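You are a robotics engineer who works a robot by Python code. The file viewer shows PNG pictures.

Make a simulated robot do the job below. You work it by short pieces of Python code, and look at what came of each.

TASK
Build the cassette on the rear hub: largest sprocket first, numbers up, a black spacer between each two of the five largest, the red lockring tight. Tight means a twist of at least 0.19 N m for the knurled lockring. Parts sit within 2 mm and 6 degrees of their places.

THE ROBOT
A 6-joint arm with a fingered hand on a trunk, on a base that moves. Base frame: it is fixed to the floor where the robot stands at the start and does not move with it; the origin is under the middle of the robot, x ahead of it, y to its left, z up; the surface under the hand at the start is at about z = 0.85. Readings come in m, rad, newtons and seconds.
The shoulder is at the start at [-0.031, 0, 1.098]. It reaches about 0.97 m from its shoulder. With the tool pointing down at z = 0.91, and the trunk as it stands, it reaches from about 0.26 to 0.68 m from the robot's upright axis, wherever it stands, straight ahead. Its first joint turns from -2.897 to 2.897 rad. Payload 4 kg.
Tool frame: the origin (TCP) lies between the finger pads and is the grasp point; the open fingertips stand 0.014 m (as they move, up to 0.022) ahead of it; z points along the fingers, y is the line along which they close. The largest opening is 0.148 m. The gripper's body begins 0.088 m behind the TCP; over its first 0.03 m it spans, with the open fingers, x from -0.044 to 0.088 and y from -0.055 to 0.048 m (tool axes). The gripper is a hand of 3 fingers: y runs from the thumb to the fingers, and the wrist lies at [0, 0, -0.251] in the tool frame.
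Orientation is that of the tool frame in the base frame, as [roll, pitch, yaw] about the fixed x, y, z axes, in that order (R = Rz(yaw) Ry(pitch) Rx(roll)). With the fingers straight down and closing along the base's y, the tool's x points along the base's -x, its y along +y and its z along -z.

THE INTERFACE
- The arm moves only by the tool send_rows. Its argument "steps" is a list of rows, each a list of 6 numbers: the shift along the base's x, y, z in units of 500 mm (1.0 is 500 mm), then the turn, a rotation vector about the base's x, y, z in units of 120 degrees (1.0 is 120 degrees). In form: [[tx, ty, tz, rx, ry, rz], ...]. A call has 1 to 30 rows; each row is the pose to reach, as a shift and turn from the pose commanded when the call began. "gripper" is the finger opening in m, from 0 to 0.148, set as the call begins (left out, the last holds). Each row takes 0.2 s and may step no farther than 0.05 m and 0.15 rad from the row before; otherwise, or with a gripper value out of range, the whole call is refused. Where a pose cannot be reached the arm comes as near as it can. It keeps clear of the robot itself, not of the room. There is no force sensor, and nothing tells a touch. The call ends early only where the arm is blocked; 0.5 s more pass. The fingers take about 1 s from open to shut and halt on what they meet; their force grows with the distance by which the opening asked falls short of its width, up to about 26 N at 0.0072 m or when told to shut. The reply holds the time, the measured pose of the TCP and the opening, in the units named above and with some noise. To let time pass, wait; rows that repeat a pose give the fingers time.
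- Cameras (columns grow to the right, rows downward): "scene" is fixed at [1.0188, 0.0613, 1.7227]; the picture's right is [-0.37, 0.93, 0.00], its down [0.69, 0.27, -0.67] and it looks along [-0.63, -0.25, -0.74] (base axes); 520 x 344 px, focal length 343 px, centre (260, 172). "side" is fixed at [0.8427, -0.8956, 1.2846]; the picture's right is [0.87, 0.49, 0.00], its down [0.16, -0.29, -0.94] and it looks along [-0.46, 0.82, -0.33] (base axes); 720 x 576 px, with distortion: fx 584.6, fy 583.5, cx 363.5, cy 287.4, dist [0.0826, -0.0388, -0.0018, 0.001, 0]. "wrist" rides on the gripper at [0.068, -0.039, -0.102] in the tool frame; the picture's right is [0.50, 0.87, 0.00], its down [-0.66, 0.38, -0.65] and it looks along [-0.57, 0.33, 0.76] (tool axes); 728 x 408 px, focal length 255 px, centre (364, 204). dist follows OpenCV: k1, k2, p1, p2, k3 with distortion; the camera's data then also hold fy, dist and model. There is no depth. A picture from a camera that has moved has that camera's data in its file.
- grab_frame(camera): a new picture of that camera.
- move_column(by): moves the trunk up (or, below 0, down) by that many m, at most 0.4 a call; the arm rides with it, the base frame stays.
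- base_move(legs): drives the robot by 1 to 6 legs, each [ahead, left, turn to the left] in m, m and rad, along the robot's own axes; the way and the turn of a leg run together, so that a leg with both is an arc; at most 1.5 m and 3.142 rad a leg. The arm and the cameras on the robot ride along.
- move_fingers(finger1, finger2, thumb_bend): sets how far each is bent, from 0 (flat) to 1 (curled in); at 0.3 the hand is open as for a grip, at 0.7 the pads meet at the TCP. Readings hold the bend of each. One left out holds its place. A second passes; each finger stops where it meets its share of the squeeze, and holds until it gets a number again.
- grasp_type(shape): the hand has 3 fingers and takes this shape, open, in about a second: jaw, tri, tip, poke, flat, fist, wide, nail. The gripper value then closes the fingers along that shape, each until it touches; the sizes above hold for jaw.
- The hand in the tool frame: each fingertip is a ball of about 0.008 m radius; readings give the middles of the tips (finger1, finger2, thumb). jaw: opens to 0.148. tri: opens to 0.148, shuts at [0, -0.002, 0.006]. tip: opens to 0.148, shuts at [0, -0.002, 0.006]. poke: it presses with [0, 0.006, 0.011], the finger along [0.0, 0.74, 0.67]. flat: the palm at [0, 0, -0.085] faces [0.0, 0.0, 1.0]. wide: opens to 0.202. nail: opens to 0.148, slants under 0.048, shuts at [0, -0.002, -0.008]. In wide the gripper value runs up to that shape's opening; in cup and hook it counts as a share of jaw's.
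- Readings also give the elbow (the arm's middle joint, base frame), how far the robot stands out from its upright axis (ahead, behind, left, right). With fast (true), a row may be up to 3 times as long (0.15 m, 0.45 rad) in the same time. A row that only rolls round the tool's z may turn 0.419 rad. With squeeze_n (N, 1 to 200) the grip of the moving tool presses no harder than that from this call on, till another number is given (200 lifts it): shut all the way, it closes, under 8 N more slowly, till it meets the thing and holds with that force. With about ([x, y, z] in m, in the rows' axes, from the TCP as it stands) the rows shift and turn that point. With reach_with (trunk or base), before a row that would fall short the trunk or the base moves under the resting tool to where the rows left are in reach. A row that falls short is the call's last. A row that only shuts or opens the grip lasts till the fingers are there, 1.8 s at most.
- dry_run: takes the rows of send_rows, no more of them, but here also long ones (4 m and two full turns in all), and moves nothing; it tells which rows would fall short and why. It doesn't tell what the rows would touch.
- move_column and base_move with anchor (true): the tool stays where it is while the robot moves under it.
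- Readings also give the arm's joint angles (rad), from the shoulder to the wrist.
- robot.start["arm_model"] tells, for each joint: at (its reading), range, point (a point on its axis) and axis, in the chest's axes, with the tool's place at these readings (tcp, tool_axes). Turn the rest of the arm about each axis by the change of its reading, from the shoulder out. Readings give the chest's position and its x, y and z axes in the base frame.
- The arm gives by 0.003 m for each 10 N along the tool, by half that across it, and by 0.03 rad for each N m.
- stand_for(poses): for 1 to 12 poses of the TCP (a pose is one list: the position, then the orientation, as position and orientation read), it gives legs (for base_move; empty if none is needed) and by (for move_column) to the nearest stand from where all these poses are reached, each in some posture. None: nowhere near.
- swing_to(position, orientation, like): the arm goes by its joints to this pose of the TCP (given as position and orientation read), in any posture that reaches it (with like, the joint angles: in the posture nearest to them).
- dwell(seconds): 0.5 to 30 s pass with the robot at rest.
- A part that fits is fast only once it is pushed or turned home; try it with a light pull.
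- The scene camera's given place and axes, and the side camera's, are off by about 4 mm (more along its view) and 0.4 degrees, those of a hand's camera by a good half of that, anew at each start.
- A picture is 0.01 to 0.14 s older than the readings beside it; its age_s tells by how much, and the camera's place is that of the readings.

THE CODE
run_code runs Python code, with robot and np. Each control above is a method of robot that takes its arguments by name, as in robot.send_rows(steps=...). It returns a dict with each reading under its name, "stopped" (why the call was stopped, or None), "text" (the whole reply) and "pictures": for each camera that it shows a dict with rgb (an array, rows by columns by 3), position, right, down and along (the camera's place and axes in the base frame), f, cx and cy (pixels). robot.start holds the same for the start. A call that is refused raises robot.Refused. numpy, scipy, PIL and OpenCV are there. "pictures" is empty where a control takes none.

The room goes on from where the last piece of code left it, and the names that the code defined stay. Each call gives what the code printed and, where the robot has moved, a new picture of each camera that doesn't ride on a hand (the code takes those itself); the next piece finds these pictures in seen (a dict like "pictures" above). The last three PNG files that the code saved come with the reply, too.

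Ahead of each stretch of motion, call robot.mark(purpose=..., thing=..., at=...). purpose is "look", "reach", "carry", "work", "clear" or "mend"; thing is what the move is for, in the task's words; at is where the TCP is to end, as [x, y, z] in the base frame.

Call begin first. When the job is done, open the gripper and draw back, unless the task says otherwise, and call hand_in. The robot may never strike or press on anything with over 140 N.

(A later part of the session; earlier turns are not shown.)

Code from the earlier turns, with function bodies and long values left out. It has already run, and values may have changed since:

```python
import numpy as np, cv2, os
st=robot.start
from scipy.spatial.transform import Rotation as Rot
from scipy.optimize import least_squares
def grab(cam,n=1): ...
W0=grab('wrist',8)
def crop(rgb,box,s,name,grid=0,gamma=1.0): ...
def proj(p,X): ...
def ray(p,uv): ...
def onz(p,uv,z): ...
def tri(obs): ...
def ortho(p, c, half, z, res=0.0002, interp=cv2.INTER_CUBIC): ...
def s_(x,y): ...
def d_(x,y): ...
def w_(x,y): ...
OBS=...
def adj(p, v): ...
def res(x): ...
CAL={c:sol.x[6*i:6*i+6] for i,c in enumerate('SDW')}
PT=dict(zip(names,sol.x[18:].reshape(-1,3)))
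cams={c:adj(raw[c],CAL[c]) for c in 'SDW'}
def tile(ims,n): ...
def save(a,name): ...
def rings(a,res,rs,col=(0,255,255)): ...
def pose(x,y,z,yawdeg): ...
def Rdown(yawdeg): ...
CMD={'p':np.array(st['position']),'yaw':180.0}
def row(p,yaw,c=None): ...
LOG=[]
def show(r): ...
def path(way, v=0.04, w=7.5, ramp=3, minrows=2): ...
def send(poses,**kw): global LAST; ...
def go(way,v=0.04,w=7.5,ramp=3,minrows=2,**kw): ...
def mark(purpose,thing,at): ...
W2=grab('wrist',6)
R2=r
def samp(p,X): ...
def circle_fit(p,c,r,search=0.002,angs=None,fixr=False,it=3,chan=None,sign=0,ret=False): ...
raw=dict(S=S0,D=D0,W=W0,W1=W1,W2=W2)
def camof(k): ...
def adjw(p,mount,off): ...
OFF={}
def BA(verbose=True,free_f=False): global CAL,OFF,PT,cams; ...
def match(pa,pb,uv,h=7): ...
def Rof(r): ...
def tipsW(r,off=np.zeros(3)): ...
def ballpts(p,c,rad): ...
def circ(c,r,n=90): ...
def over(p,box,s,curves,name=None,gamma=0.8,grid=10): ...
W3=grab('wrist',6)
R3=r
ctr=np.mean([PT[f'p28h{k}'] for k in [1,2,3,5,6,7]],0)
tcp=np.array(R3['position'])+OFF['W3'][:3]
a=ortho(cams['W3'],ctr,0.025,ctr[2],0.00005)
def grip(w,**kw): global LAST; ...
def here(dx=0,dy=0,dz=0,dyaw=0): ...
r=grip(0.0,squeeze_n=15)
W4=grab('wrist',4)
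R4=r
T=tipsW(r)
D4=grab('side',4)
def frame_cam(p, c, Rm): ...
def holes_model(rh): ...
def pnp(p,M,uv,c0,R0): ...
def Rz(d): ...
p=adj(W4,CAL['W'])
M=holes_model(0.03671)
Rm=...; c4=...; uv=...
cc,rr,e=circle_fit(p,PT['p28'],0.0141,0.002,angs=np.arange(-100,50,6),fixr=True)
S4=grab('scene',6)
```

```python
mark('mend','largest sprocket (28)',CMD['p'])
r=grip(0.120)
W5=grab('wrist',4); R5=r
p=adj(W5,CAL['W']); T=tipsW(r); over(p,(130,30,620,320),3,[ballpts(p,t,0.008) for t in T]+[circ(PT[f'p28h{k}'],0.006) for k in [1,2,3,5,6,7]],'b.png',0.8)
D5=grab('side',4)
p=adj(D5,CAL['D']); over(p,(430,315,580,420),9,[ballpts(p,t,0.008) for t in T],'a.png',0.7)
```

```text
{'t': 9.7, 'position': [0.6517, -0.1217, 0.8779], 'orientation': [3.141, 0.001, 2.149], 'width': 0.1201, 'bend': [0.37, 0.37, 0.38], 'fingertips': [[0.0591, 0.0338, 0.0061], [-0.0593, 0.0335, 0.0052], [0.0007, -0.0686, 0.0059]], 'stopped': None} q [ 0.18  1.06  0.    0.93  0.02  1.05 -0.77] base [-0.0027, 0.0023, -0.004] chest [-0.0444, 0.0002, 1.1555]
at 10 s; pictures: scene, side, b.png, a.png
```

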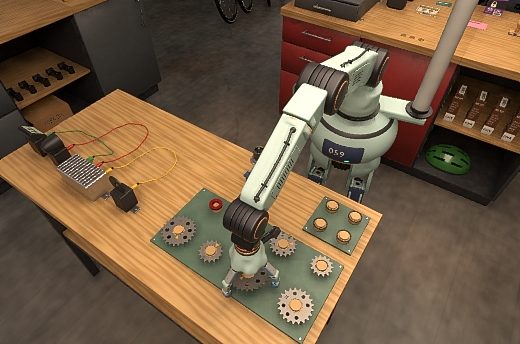

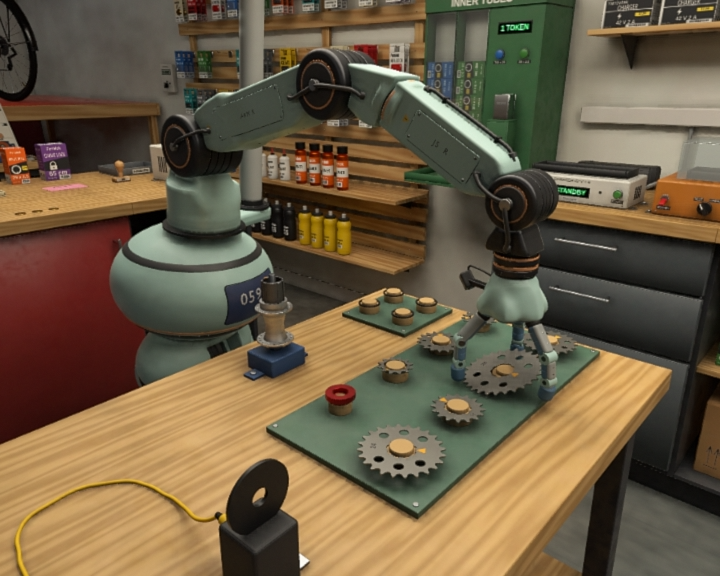

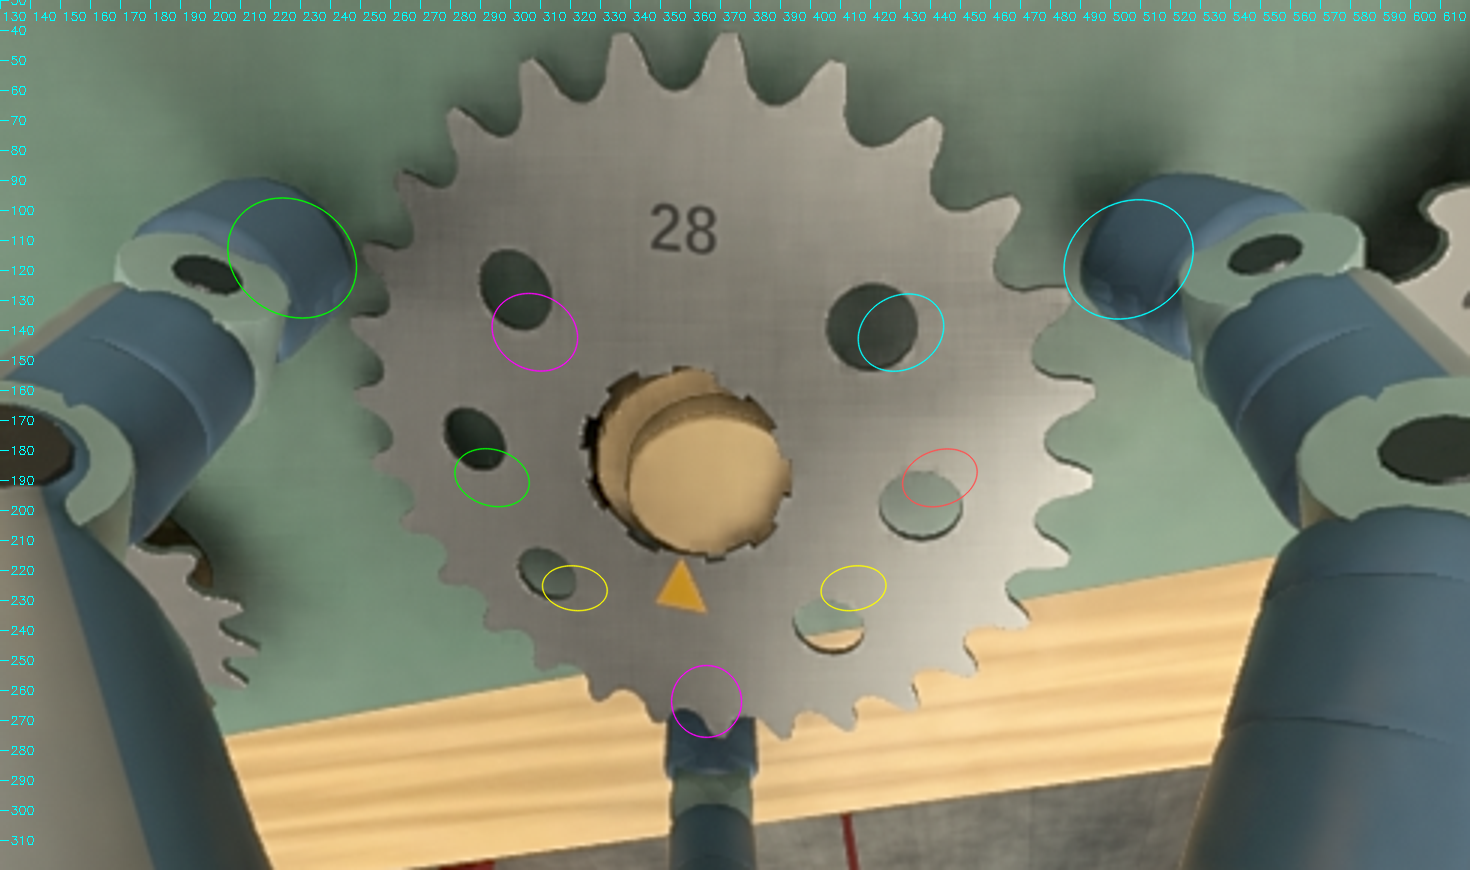

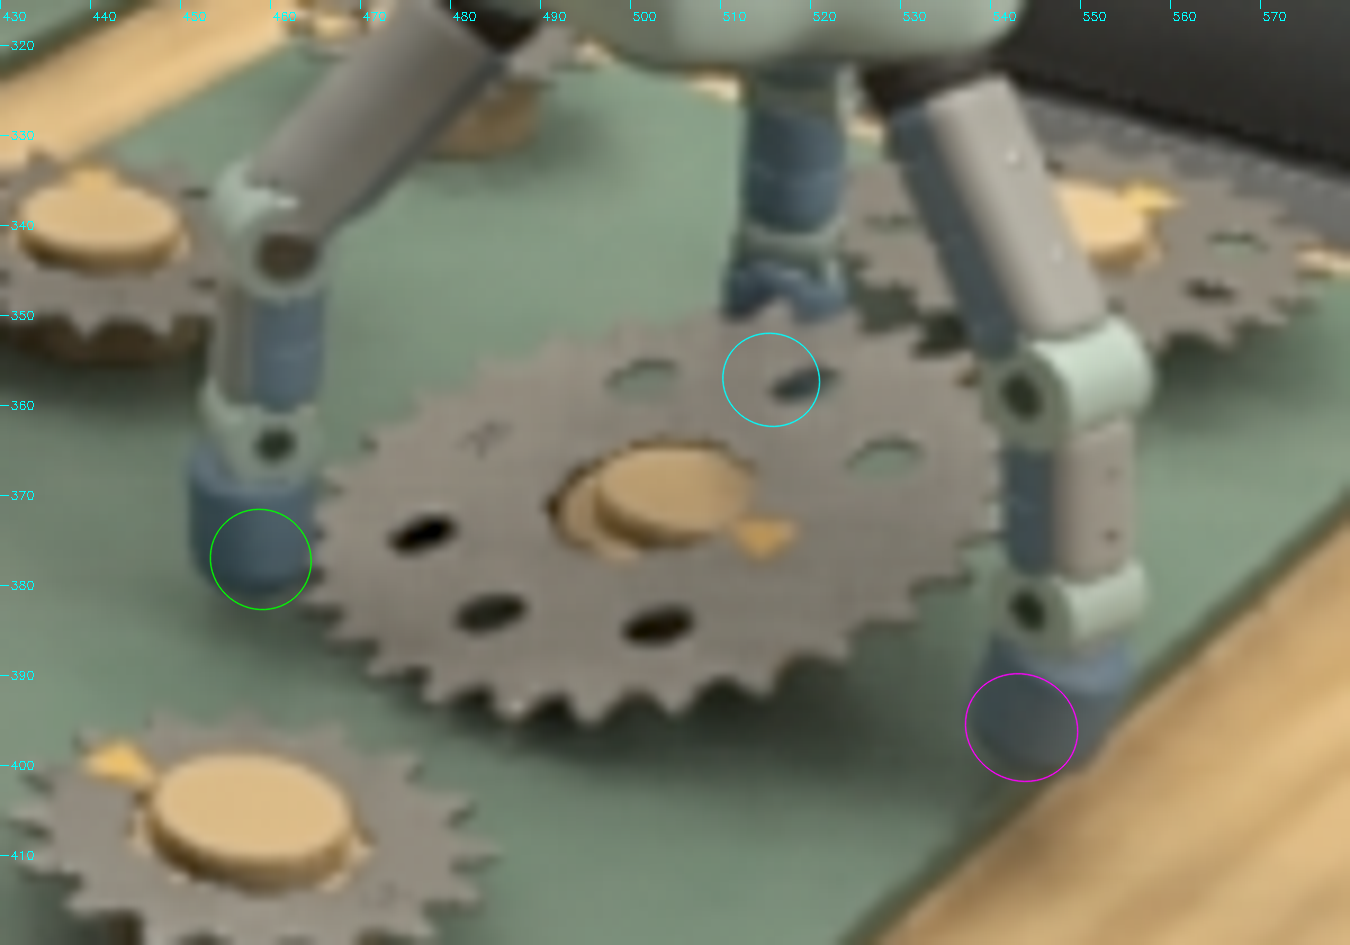

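```python
def fit_holes(p,c,Rm,M,hr,its=3,search=0.002):
    for it in range(its):
        q=frame_cam(p,c,Rm); fits=[circle_fit(q,m,hr,search if it==0 else 0.0012,fixr=(it==0)) for m in M]
        uv=np.array([proj(q,f[0])[0] for f in fits])
        c,Rm,e=pnp(p,M,uv,c,Rm)
    return c,Rm,e
p=adj(W5,CAL['W'])
uv=np.array([(829,627),(920,505),(872,327),(516,290),(475,438),(547,573)])/3+[130,30]
c5,Rm5,e=pnp(p,M,uv,ctr,Rz(-27)); c5,Rm5,e=fit_holes(p,c5,Rm5,M,0.006)
print(c5,Rot.from_matrix(Rm5).as_euler('xyz',degrees=True),Rm5[:,2],e)
tt=(tipsW(R5)-c5)@Rm5
print('tips in sprocket frame',tt, np.linalg.norm(tt[:,:2],axis=1))
cc,rr,e=circle_fit(p,PT['p28'],0.0141,0.002,angs=np.arange(100,300,6),fixr=True); print('peg',cc,e)
print(tipsW(R5))
q=frame_cam(p,c5,Rm5); a=ortho(q,(0,0),0.07,0,0.00014); save(rings(a,0.00014,[0.0527,0.0567,0.0595]),'a.png')
```

```text
[ 0.64602776 -0.12387032  0.88093073] [ 15.11452045  -7.89030797 -28.17148059] [-0.23993146 -0.16729234  0.95626679] 0.1797247580480764
tips in sprocket frame [[-0.03258453  0.05921746 -0.02090568]
 [ 0.07028245  0.00062281 -0.01878199]
 [-0.03052632 -0.05459235  0.0097448 ]] [0.06759038 0.07028521 0.06254743]
peg [ 0.65152249 -0.1207211   0.88204325] 0.12331572058475562
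[[ 0.64771267 -0.05373771  0.87176094]
 [ 0.71216849 -0.15305473  0.87277916]
 [ 0.59387484 -0.15860815  0.87195865]]
at 10 s; pictures: a.png
```

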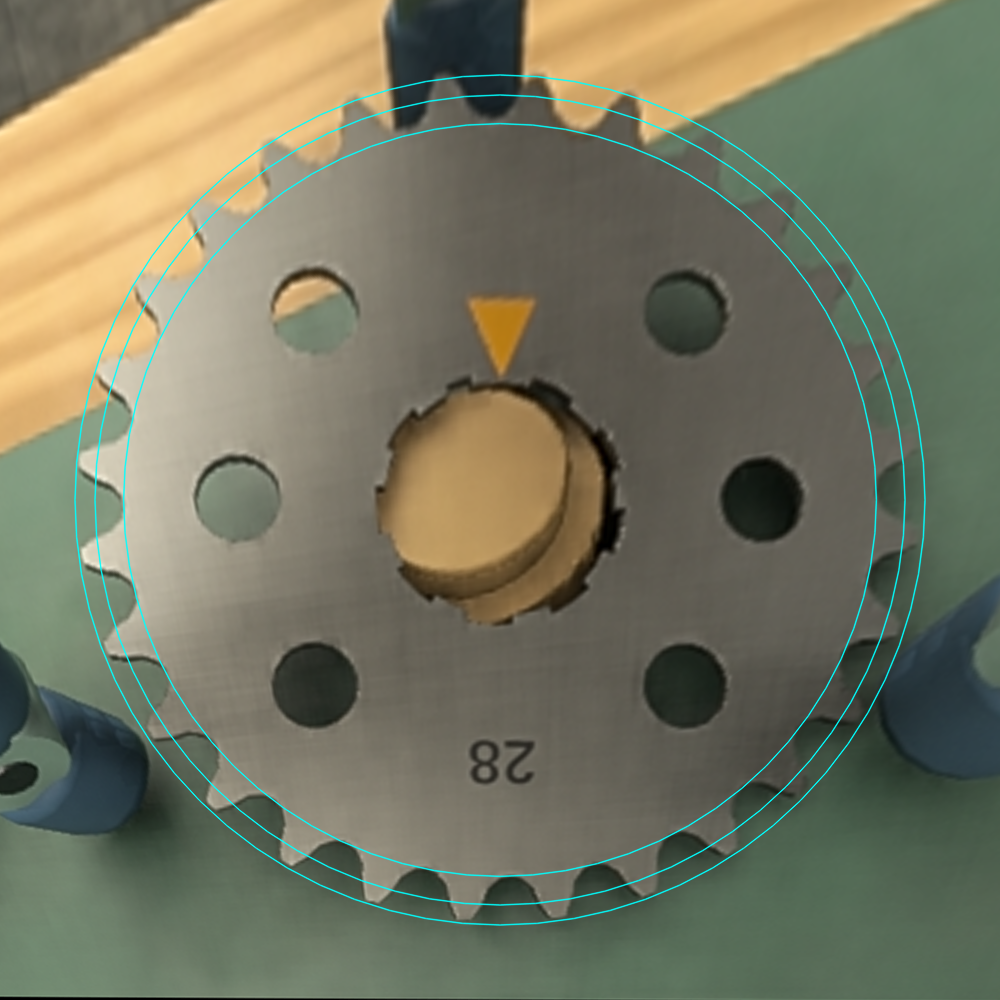

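```python
def toolcam(p,r,cal=None):
    q=adj(p,CAL['W'] if cal is None else cal)
    return frame_cam(q,np.array(r['position']),Rof(r))
TC=toolcam(W5,R5); print(TC['position'],TC['right'],TC['down'],TC['along'])
def blob(p,uv,h=14):
    x0,y0=int(uv[0]-h*2.2),int(uv[1]-h*1.2)
    g=p['rgb'][y0:y0+int(2.4*h),x0:x0+int(4.4*h)].astype(float)[...,1]
    c=g[int(uv[1]-y0),int(uv[0]-x0)]
    n,l,stt,cen=cv2.connectedComponentsWithStats((g<c+22).astype(np.uint8),connectivity=4)
    k=l[int(uv[1]-y0),int(uv[0]-x0)]
    return cen[k]+[x0+.5,y0+.5],stt[k,4]
def plane_rz(uv,f):
    # f: finger azimuth in tool frame; the pin face looks toward the camera
    a={'f1':30,'th':-90}[f]; er=np.array([np.cos(np.radians(a)),np.sin(np.radians(a)),0]); et=np.array([er[1],-er[0],0])*(1 if f=='f1' else -1)
    d=ray(TC,uv)[0]; t=(0.008-TC['position']@et)/(d@et); X=TC['position']+t*d
    return np.round([X@er*1000,X[2]*1000],1)
pins={'W':(st,[(169,107),(149,177),(569,107),(595,180)]),'W2':(R2,[(176,112),(127,178),(566,110),(609,180)]),'W4':(R4,[(224,133),(141,178),(518,125),(590,179)]),'W5':(R5,[(199,121),(134,178),(551,114),(612,179)])}
for k,(r,uvs) in pins.items():
    p={'W':W0,'W2':W2,'W4':W4,'W5':W5}[k]
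    b=[blob(p,u,h) for u,h in zip(uvs,[8,16,8,16])]
    ft=np.array(r['fingertips'])*1000
    print(k,'th PIP',plane_rz(b[1][0],'th'),'DIP',plane_rz(b[0][0],'th'),'tip',np.round([np.hypot(*ft[2,:2]),ft[2,2]],1),'| f1 PIP',plane_rz(b[3][0],'f1'),'DIP',plane_rz(b[2][0],'f1'),'tip',np.round([np.hypot(*ft[0,:2]),ft[0,2]],1),[x[1] for x in b])
save(np.vstack([p['rgb'][50:260] for p in [W0,W2,W5,W4]]).repeat(2,0).repeat(2,1),'a.png')
```

```text
[ 0.06634292 -0.04020484 -0.10012298] [ 0.49828197  0.86701167 -0.00241794] [-0.65565006  0.37498221 -0.65537115] [-0.56730775  0.32814495  0.75530313]
W th PIP [ 67.9 -47.8] DIP [ 80.  -16.3] tip [82.6  5.2] | f1 PIP [ 68.2 -49.2] DIP [ 79.7 -17. ] tip [82.2  5.7] [np.int32(217), np.int32(1059), np.int32(233), np.int32(680)]
W2 th PIP [ 71.  -50.3] DIP [ 77.4 -17.2] tip [76.   6.1] | f1 PIP [ 70.1 -50.8] DIP [ 78.4 -17.9] tip [76.   5.4] [np.int32(217), np.int32(1328), np.int32(229), np.int32(730)]
W4 th PIP [ 70.3 -49.6] DIP [ 62.4 -16.5] tip [60.3  5.6] | f1 PIP [ 67.4 -48.6] DIP [ 65.6 -14.3] tip [52.1  5.2] [np.int32(184), np.int32(1228), np.int32(183), np.int32(650)]
W5 th PIP [ 71.3 -50.5] DIP [ 70.7 -16.6] tip [68.6  5.9] | f1 PIP [ 70.4 -50.8] DIP [ 74.9 -16.9] tip [68.1  6.1] [np.int32(189), np.int32(1276), np.int32(213), np.int32(732)]
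at 10 s; pictures: a.png
```

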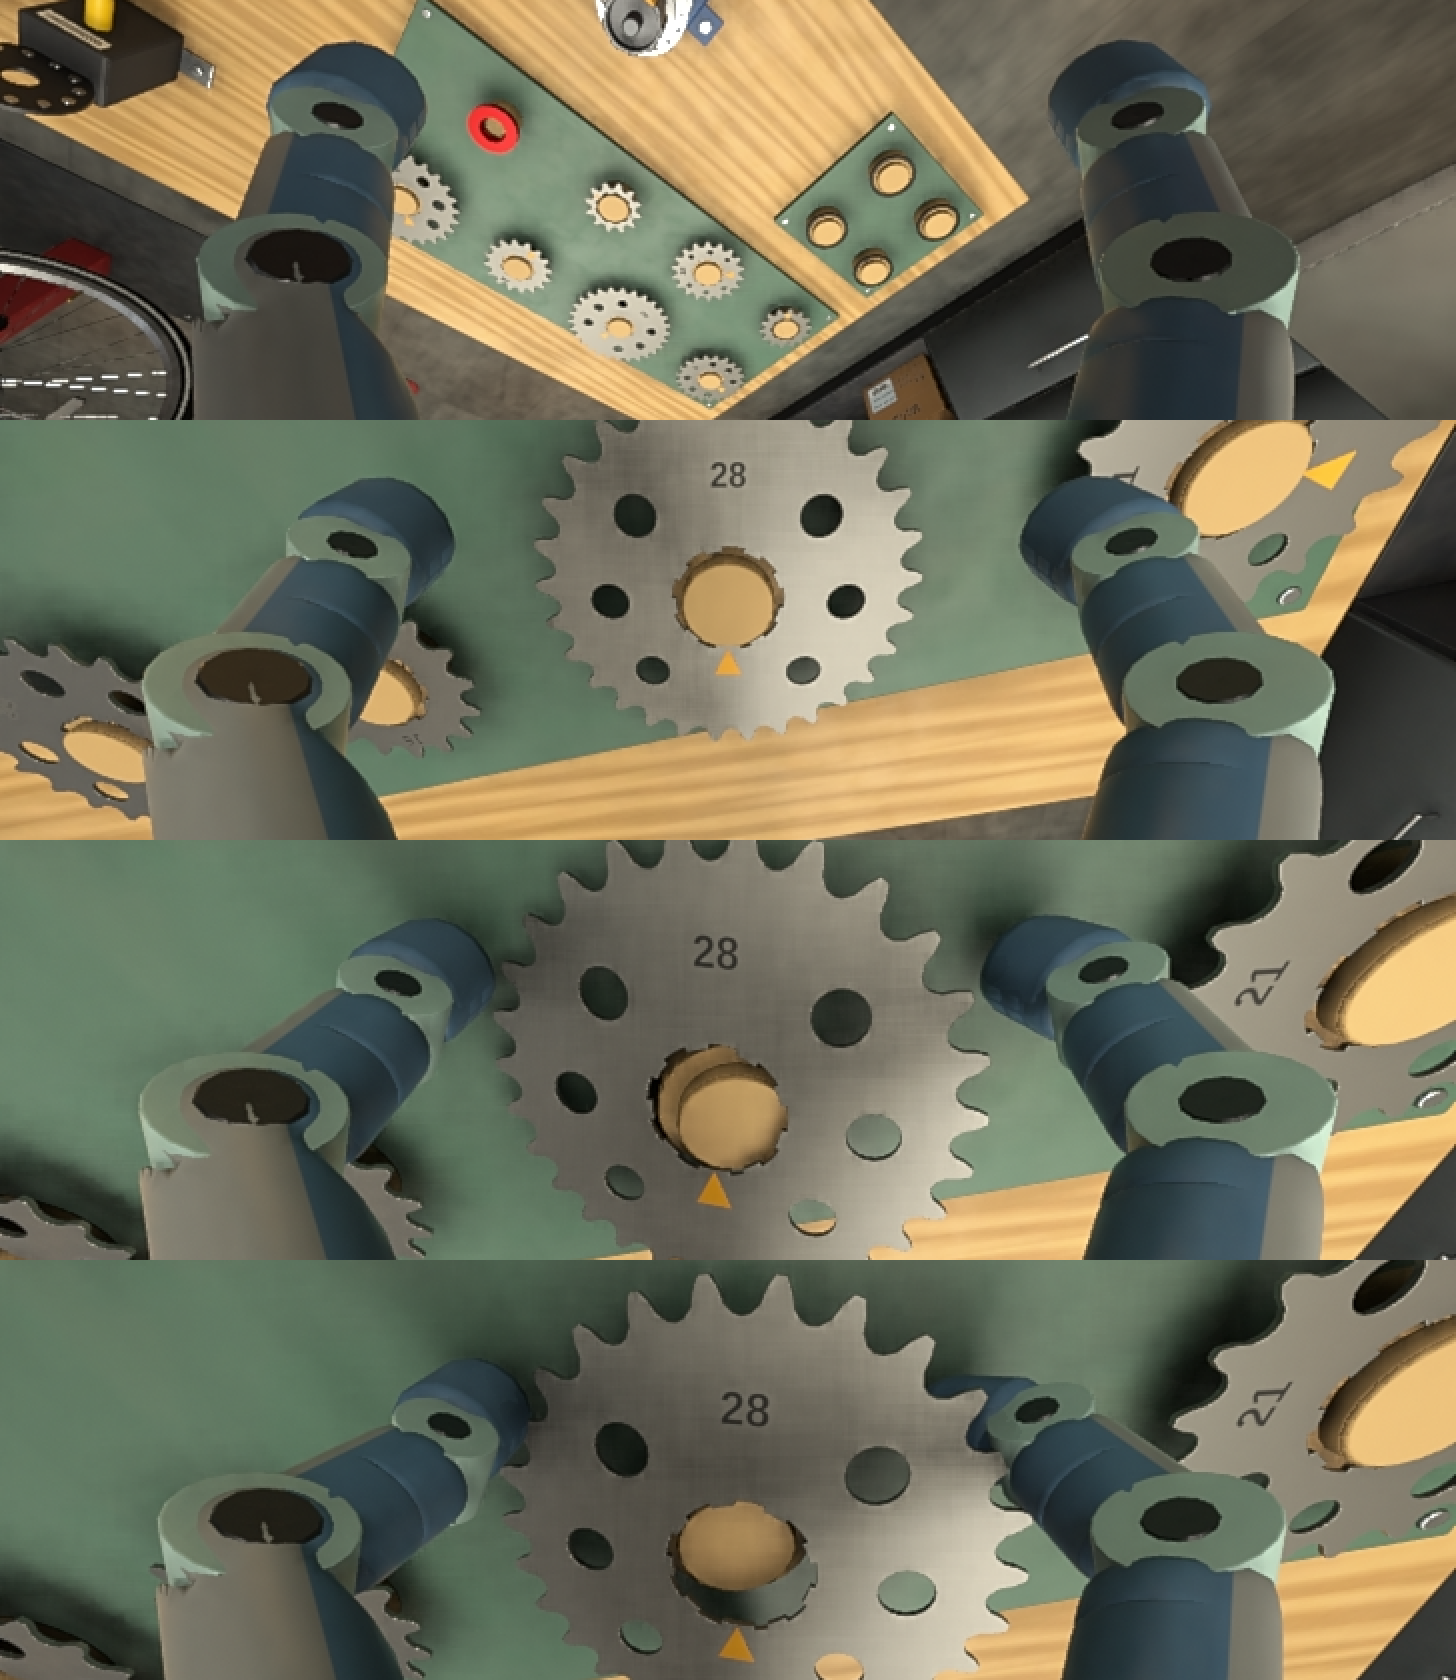

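```python
CMD['t']=np.zeros(2)
def Rpose(yaw,t): return Rot.from_rotvec(np.radians([t[0],t[1],0]))*Rdown(yaw)
def cur(): return np.r_[CMD['p'],CMD['yaw'],CMD['t']]
def full(a): a=list(a); return np.array(a+[0,0][:6-len(a)],float)
def row6(q,c=None):
    c=cur() if c is None else c
    return [float(a) for a in np.r_[(q[:3]-c[:3])/0.5,np.degrees((Rpose(q[3],q[4:])*Rpose(c[3],c[4:]).inv()).as_rotvec())/120]]
def path(way,v=0.04,w=7.8,ramp=3,minrows=2):
    P=np.array([cur()]+[full(a) for a in way],float)
    if len(P)>2:
        for it in range(4):
            Q=[P[0]]
            for i in range(len(P)-1):
                if i>0: Q.append(.75*P[i]+.25*P[i+1])
                if i<len(P)-2: Q.append(.25*P[i]+.75*P[i+1])
            Q.append(P[-1]); P=np.array(Q)
    d=np.diff(P,axis=0); c=np.maximum(np.linalg.norm(d[:,:3],axis=1)/v,np.linalg.norm(d[:,3:],axis=1)/w)+1e-9
    s=np.r_[0,np.cumsum(c)]; L=s[-1]; n=minrows
    while True:
        sp=np.minimum(1,np.minimum(np.arange(1,n+1),np.arange(n,0,-1))/ramp)
        if sp.sum()>=L: break
        n+=1
    u=np.cumsum(sp)/sp.sum()*L
    return np.stack([np.interp(u,s,P[:,k]) for k in range(6)],1)
def send(poses,**kw):
    global LAST
    poses=np.array(poses)
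    while len(poses):
        n=min(30,len(poses))
        while abs(poses[n-1,3]-CMD['yaw'])>176: n-=1
        r=robot.send_rows(steps=[row6(q) for q in poses[:n]],**kw)
        q=poses[n-1]; CMD['p']=q[:3].copy(); CMD['yaw']=float(q[3]); CMD['t']=q[4:].copy(); poses=poses[n:]
        LAST=r; LOG.append((cur(),{k:v for k,v in r.items() if k!='pictures'}))
        if r['stopped']: print('STOPPED',r['text']); break
        kw.pop('gripper',None)
    return r
def go(way,v=0.04,w=7.8,ramp=3,minrows=2,**kw):
    r=send(path(way,v,w,ramp,minrows),**kw); print('cmd',np.round(cur(),4).tolist()); show(r); return r
def dry(way,**kw):
    P=path(way,**kw); print(len(P),'rows',robot.dry_run(steps=[row6(q) for q in P[:30]])['text'].split('\n')[0]); return P
def here(dx=0,dy=0,dz=0,dyaw=0): return cur()+[dx,dy,dz,dyaw,0,0]
def tiltvec(n):
    a=np.cross([0,0,1],n); s=np.linalg.norm(a); return np.degrees(np.arcsin(s))*a[:2]/max(s,1e-9)
n5=Rm5[:,2]; tv=tiltvec(n5); print(tv)
B=np.array([0.001,-0.0005,0.0])
G=c5-0.001*n5+0.005*n5-B
way=[here(0,0,0.022),(*(G+0.035*n5),108,*(tv*0.7)),(*(G+0.034*n5),72,*tv),(*(G+0.018*n5),65,*tv)]
P=dry(way,v=0.015)
# clearance of the tip balls along the way
ft=np.array([[.0632,.0365,.006],[-.0632,.0365,.006],[0,-.073,.006]])
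for q in P:
    T=q[:3]+B+Rpose(q[3],q[4:]).apply(ft); L=(T-c5)@Rm5
    d=np.hypot(np.maximum(np.linalg.norm(L[:,:2],axis=1)-0.0595,0),L[:,2])-0.008
    nb=[min(np.hypot(max(np.linalg.norm(t[:2]-PT[n][:2])-R,0),t[2]-0.878) for n,R in[('p21',.0455),('p18',.0395),('p16',.0355)])-0.0105 for t in T]
    print(np.round(q,3),np.round(d*1000),np.round(np.array(nb)*1000),np.round(T[:,2].min(),4))
```

```text
[  9.72736584 -13.95103403]
12 rows every row is in reach
[ 6.50e-01 -1.21e-01  8.83e-01  1.23e+02  0.00e+00  0.00e+00] [14. 14.  9.] [16. 86. 48.] 0.8766
[ 6.50000e-01 -1.21000e-01  8.92000e-01  1.22748e+02  1.15000e-01
 -1.64000e-01] [10. 10. 16.] [17. 85. 48.] 0.8855
[  0.646  -0.123   0.904 118.889   1.866  -2.677] [ 9. 11. 26.] [26. 79. 54.] 0.8942
[  0.641  -0.126   0.912 113.19    4.323  -6.199] [15. 18. 30.] [35. 69. 50.] 0.8962
[  0.638  -0.128   0.915 106.734   6.052  -8.68 ] [19. 23. 31.] [42. 61. 42.] 0.8967
[  0.636  -0.129   0.917  99.891   7.213 -10.345] [22. 26. 31.] [47. 52. 35.] 0.8969
[  0.636  -0.13    0.918  92.891   8.016 -11.497] [24. 27. 30.] [51. 44. 27.] 0.8969
[  0.636  -0.13    0.918  85.824   8.603 -12.338] [25. 27. 29.] [55. 36. 21.] 0.897
[  0.636  -0.13    0.916  78.745   9.142 -13.112] [25. 26. 27.] [59. 28. 16.] 0.8967
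[  0.637  -0.129   0.913  71.649   9.602 -13.772] [23. 23. 23.] [62. 20. 12.] 0.8948
[  0.639  -0.128   0.906  67.003   9.727 -13.951] [17. 17. 17.] [61. 14.  8.] 0.8893
[  0.64   -0.127   0.902  65.      9.727 -13.951] [13. 13. 13.] [60. 11.  6.] 0.8855
at 10 s; pictures: scene, side
```

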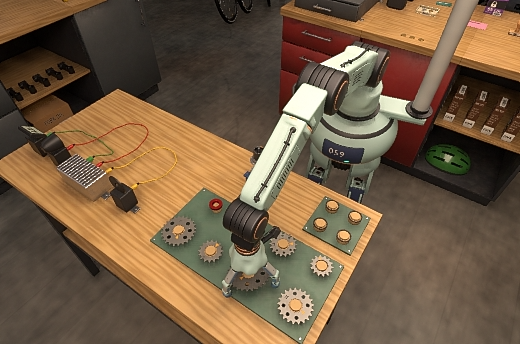

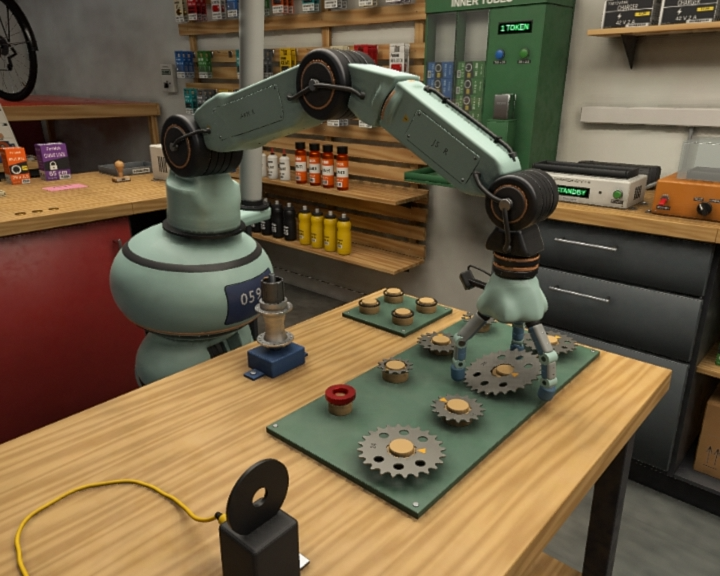

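```python
np.set_printoptions(suppress=True,linewidth=160)
mark('mend','largest sprocket (28)',G)
r=go(way,v=0.015,gripper=0.127)
def inhand(r,p,cW,RW,M,hr,name='a.png',search=0.003,R=0.07):
    q=toolcam(p,r)
    c0=(cW-np.array(r['position']))@Rof(r); R0=Rof(r).T@RW
    c,Rm,e=fit_holes(q,c0,R0,M,hr,search=search)
    rep(c,Rm,e)
    if name:
        a=ortho(frame_cam(q,c,Rm),(0,0),R,0,R/500); a=rings(a,R/500,[0.016,0.0175])
        for m in M: cv2.circle(a,(int((500-m[1]/R*500-.5)*16),int((500-m[0]/R*500-.5)*16)),int(hr/R*500*16),(255,0,255),1,cv2.LINE_AA,4)
        save(a,name)
    return c,Rm
def rep(c,Rm,e=0):
    n=-Rm[:,2]
    print('in tool: centre mm',np.round(c*1000,2),'tilt deg',np.round(np.degrees(n[:2]),2),'key az',round(np.degrees(np.arctan2(Rm[1,0],Rm[0,0])),2),'err',round(e,2))
W6=grab('wrist',4); R6=r
cT,RT=inhand(r,W6,c5,Rm5,M,0.006)
print('world',np.array(r['position'])+Rof(r)@cT,(Rof(r)@RT)[:,2])
crop(W6['rgb'],(0,0,728,408),2,'b.png')
```

```text
cmd [0.6397, -0.1271, 0.902, 65.0, 9.7274, -13.951]
{'t': 12.6, 'position': [0.6417, -0.1281, 0.902], 'orientation': [2.991, -0.258, 1.157], 'width': 0.1254, 'bend': [0.36, 0.36, 0.36], 'fingertips': [[0.0619, 0.0367, 0.0054], [-0.062, 0.0364, 0.0058], [0.0001, -0.0719, 0.0065]], 'stopped': None} q [ 0.28  0.87  0.    1.3   0.39  0.73 -0.12] base [-0.0027, 0.0023, -0.004] chest [-0.0443, 0.0001, 1.1555]
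in tool: centre mm [-0.79 -0.87 21.02] tilt deg [0.44 0.51] key az 92.07 err 0.06
world [ 0.64563837 -0.12483545  0.881582  ] [-0.24971091 -0.17356131  0.95263893]
at 13 s; pictures: scene, side, a.png, b.png
```

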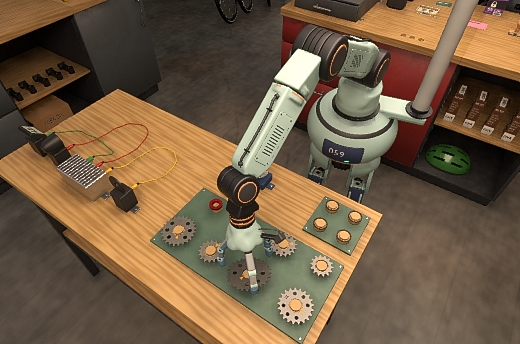

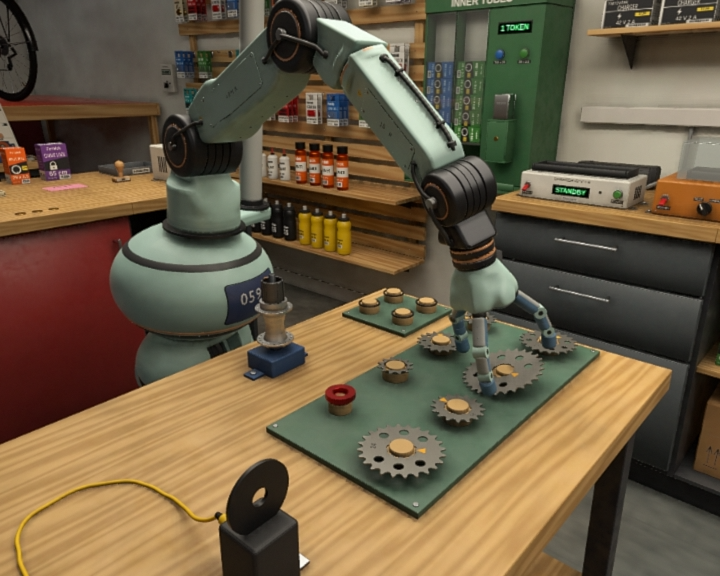

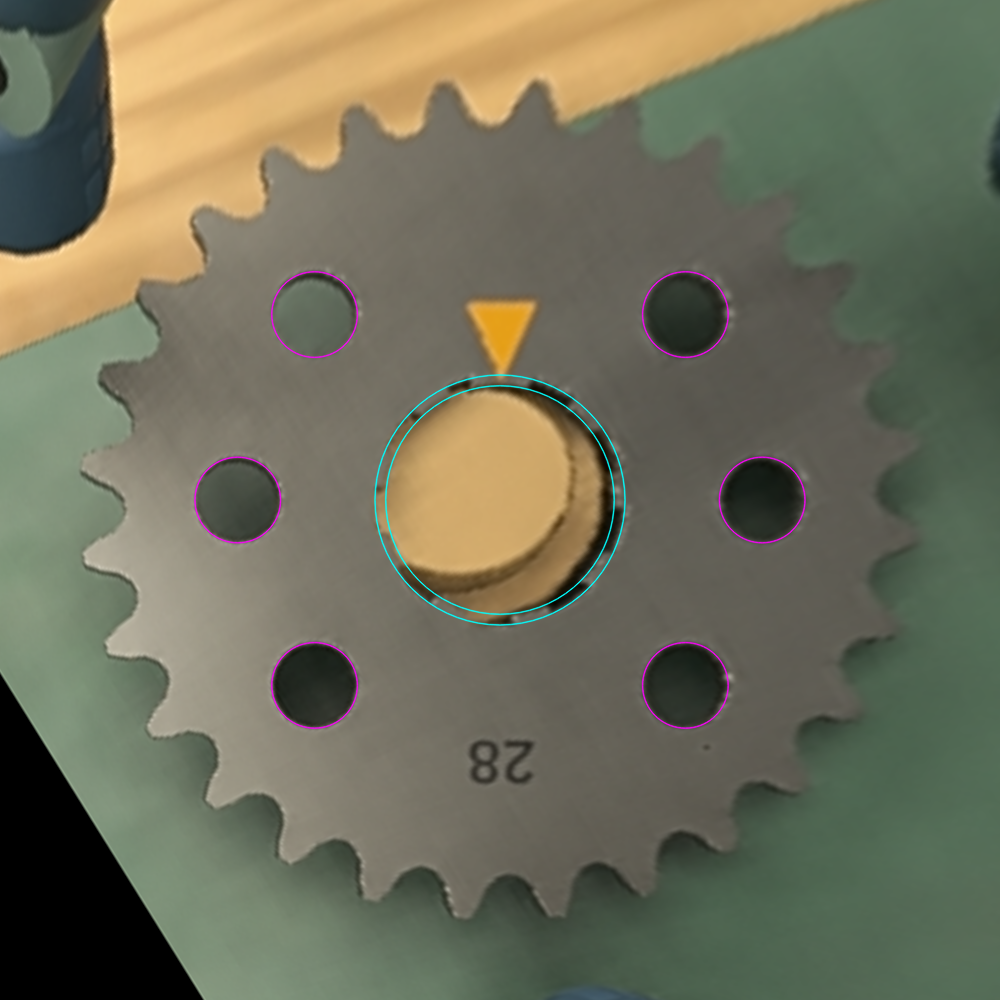

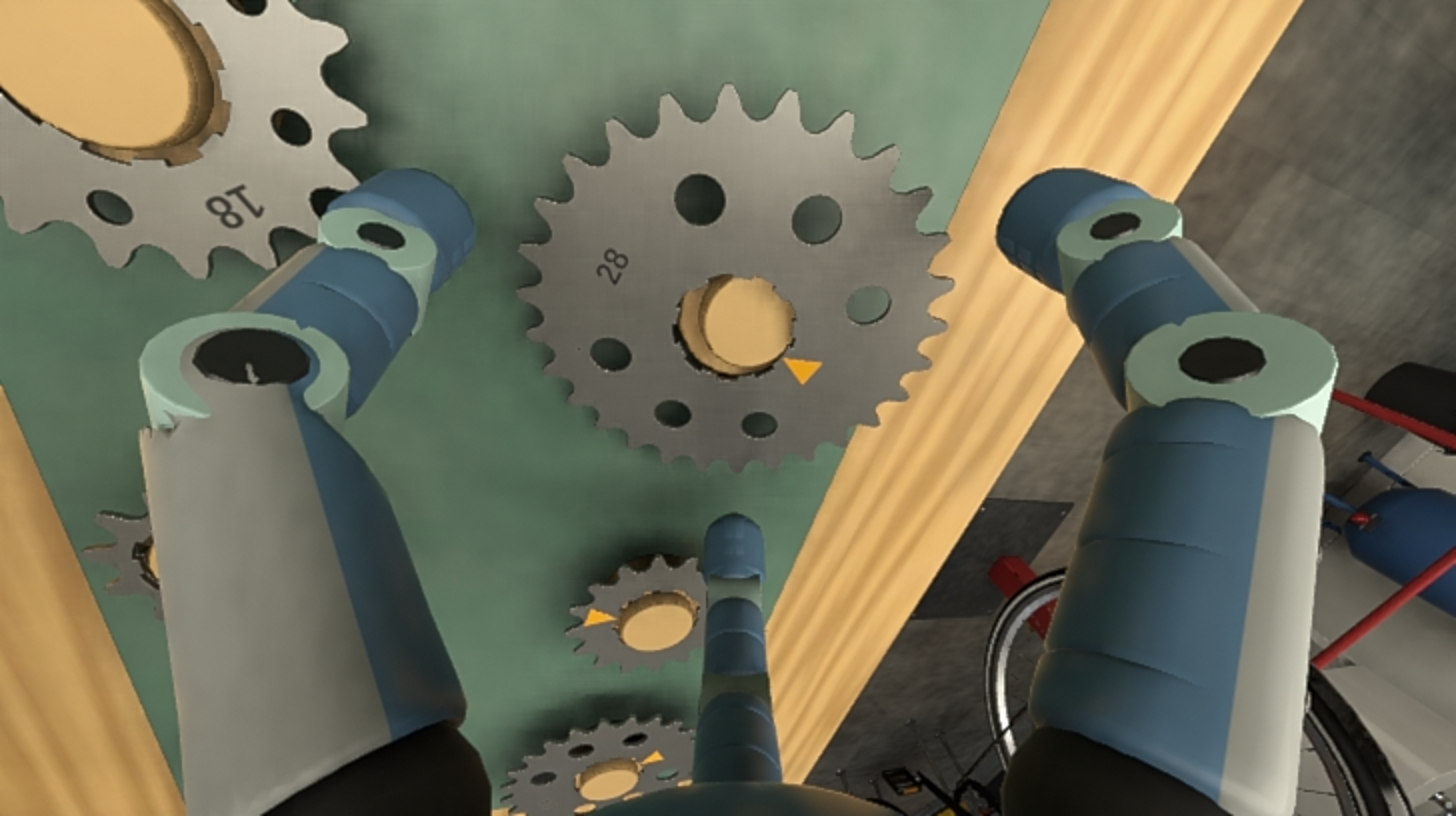

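```python
def move_tool(d,**kw):
    dw=Rpose(CMD['yaw'],CMD['t']).apply(d)
    return go([here(*dw)],**kw)
r=move_tool(cT-np.array([0,0,0.0043]),v=0.008,ramp=2)
def refit(r,c,Rm,M,hr,name='a.png',search=0.003,R=0.07,n=4):
    global WL
    WL=grab('wrist',n); q=toolcam(WL,r)
    c,Rm,e=fit_holes(q,c,Rm,M,hr,search=search); rep(c,Rm,e)
    if name:
        a=ortho(frame_cam(q,c,Rm),(0,0),R,0,R/500); a=rings(a,R/500,[0.016,0.0175])
        for m in M: cv2.circle(a,(int((500-m[1]/R*500-.5)*16),int((500-m[0]/R*500-.5)*16)),int(hr/R*500*16),(255,0,255),1,cv2.LINE_AA,4)
        save(a,name)
    return c,Rm
cT,RT=refit(r,np.array([0,0,0.0043]),RT,M,0.006)
crop(WL['rgb'],(130,30,620,320),3,'b.png')
```

```text
cmd [0.6427, -0.1246, 0.8857, 65.0, 9.7274, -13.951]
{'t': 13.7, 'position': [0.6442, -0.1262, 0.8851], 'orientation': [2.992, -0.258, 1.155], 'width': 0.1254, 'bend': [0.36, 0.36, 0.36], 'fingertips': [[0.0619, 0.0367, 0.0054], [-0.062, 0.0364, 0.0058], [0.0001, -0.0719, 0.0065]], 'stopped': None} q [ 0.27  0.91  0.    1.28  0.4   0.71 -0.12] base [-0.0027, 0.0023, -0.004] chest [-0.0443, 0.0002, 1.1555]
in tool: centre mm [3.98 0.23 3.88] tilt deg [0.33 0.6 ] key az 91.93 err 0.06
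at 14 s; pictures: scene, side, a.png, b.png
```

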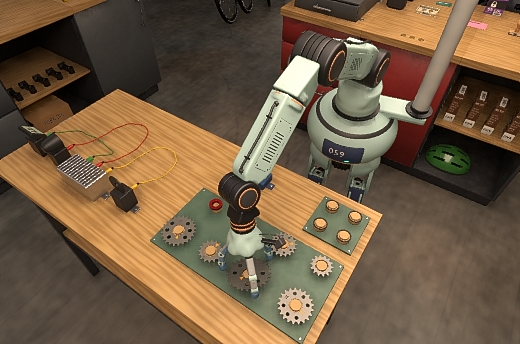

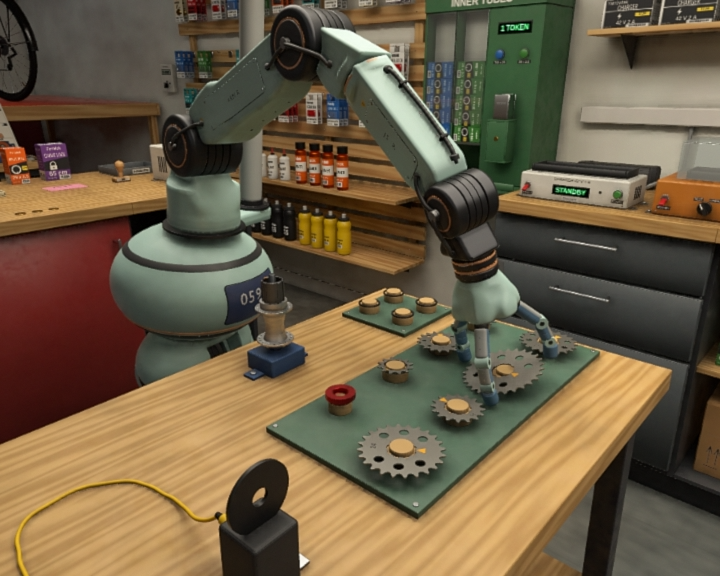

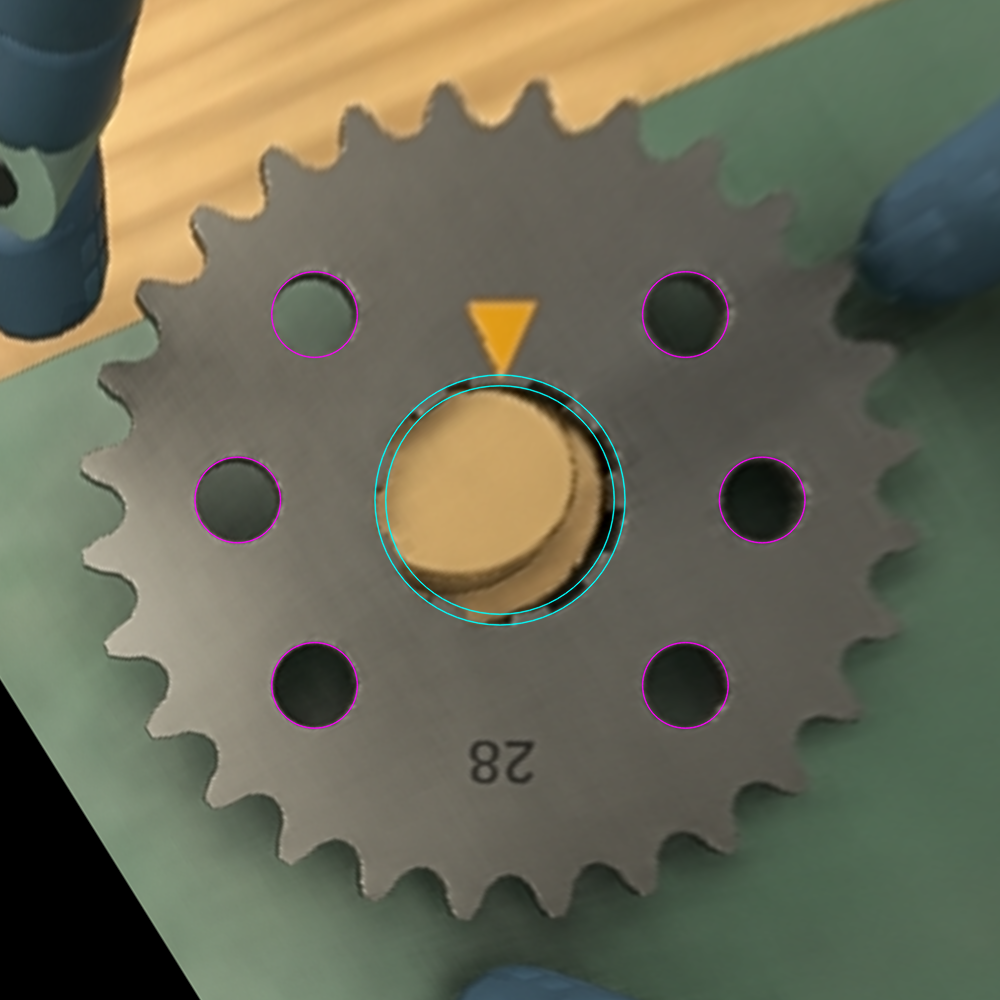

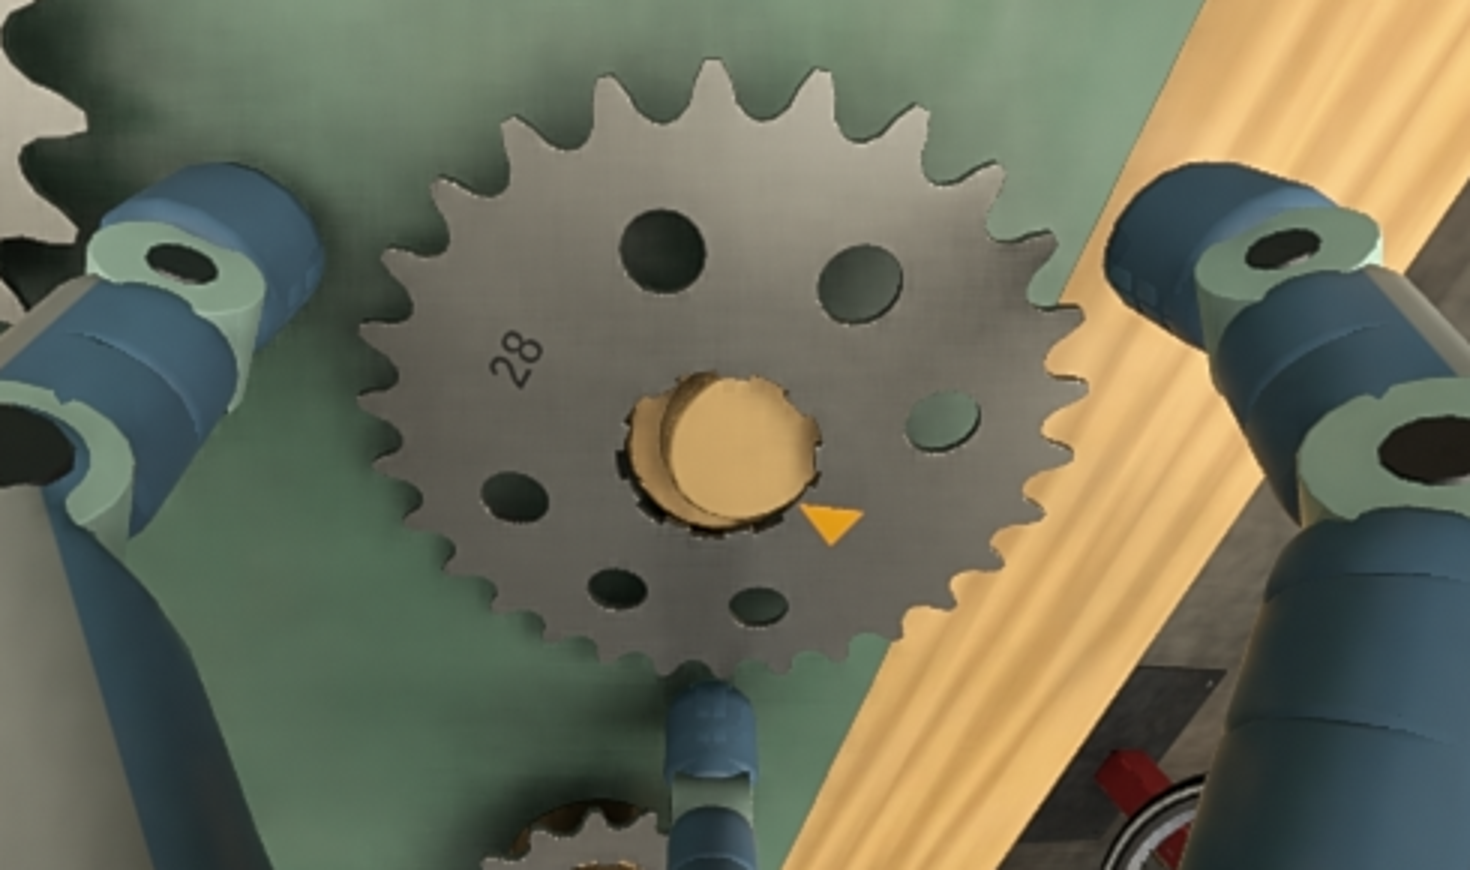

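```python
R7=r; W7=WL
for Wx,Rx,c0 in [(W6,R6,np.array([-.0008,-.0009,.021])),(W7,R7,cT)]:
    for p in Wx['all']:
        q=toolcam(p,Rx); print(p['age_s'],p['position'],np.round(q['position'],4),end=' ')
        rep(*fit_holes(q,c0,RT,M,0.006))
print(robot.grab_frame(camera='wrist')['text'])
print(R6['text']);print(R7['text'])
```

```text
0.043 [ 0.6077 -0.0683  1.0106] [ 0.0654 -0.0408 -0.1002] in tool: centre mm [-0.8  -0.86 21.04] tilt deg [0.43 0.5 ] key az 92.08 err 0.06
0.043 [ 0.6077 -0.0683  1.0106] [ 0.0654 -0.0408 -0.1002] in tool: centre mm [-0.79 -0.87 21.02] tilt deg [0.43 0.51] key az 92.08 err 0.06
0.043 [ 0.6077 -0.0683  1.0106] [ 0.0654 -0.0408 -0.1002] in tool: centre mm [-0.79 -0.87 21.02] tilt deg [0.44 0.51] key az 92.07 err 0.06
0.043 [ 0.6077 -0.0683  1.0106] [ 0.0654 -0.0408 -0.1002] in tool: centre mm [-0.79 -0.87 21.02] tilt deg [0.44 0.52] key az 92.07 err 0.06
0.03 [ 0.6122 -0.0628  0.9943] [ 0.0694 -0.0407 -0.0997] in tool: centre mm [3.98 0.23 3.87] tilt deg [0.34 0.61] key az 91.93 err 0.06
0.03 [ 0.6122 -0.0628  0.9943] [ 0.0694 -0.0407 -0.0997] in tool: centre mm [3.97 0.23 3.89] tilt deg [0.34 0.66] key az 91.93 err 0.05
0.03 [ 0.6122 -0.0628  0.9943] [ 0.0694 -0.0407 -0.0997] in tool: centre mm [3.98 0.23 3.88] tilt deg [0.33 0.6 ] key az 91.92 err 0.06
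0.03 [ 0.6122 -0.0628  0.9943] [ 0.0694 -0.0407 -0.0997] in tool: centre mm [3.98 0.23 3.89] tilt deg [0.32 0.6 ] key az 91.93 err 0.07
taken
t: 12.6
position: [0.6417, -0.1281, 0.902]
orientation: [2.991, -0.258, 1.157]
width: 0.1254
shape: jaw
bend: [0.36, 0.36, 0.36]
fingertips: [[0.0619, 0.0367, 0.0054], [-0.062, 0.0364, 0.0058], [0.0001, -0.0719, 0.0065]]
joint angles: [0.279, 0.871, 0.0, 1.295, 0.393, 0.728, -0.115]
elbow: [0.303, -0.0845, 1.3327]
joints allow a turn about the tool's z of: [3.142, -2.793]
trunk travel left (down, up): [-0.3, 0.017]
robot x, y, heading: [-0.0027, 0.0023, -0.004]
stands out: [0.711, 0.26, 0.357, 0.26]
chest position: [-0.0443, 0.0001, 1.1555]
chest axes: [[0.995, 0.0, -0.1001], [0.0, 1.0, 0.0001], [0.1001, -0.0001, 0.995]]
t: 13.7
position: [0.6442, -0.1262, 0.8851]
orientation: [2.992, -0.258, 1.155]
width: 0.1254
shape: jaw
bend: [0.36, 0.36, 0.36]
fingertips: [[0.0619, 0.0367, 0.0054], [-0.062, 0.0364, 0.0058], [0.0001, -0.0719, 0.0065]]
joint angles: [0.272, 0.906, 0.0, 1.279, 0.398, 0.709, -0.117]
elbow: [0.3103, -0.0852, 1.3228]
joints allow a turn about the tool's z of: [3.142, -2.793]
trunk travel left (down, up): [-0.3, 0.017]
robot x, y, heading: [-0.0027, 0.0023, -0.004]
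stands out: [0.714, 0.26, 0.357, 0.26]
chest position: [-0.0443, 0.0002, 1.1555]
chest axes: [[0.995, 0.0, -0.1002], [0.0, 1.0, 0.0], [0.1002, 0.0, 0.995]]
at 14 s; pictures: none, as the robot has not moved
```

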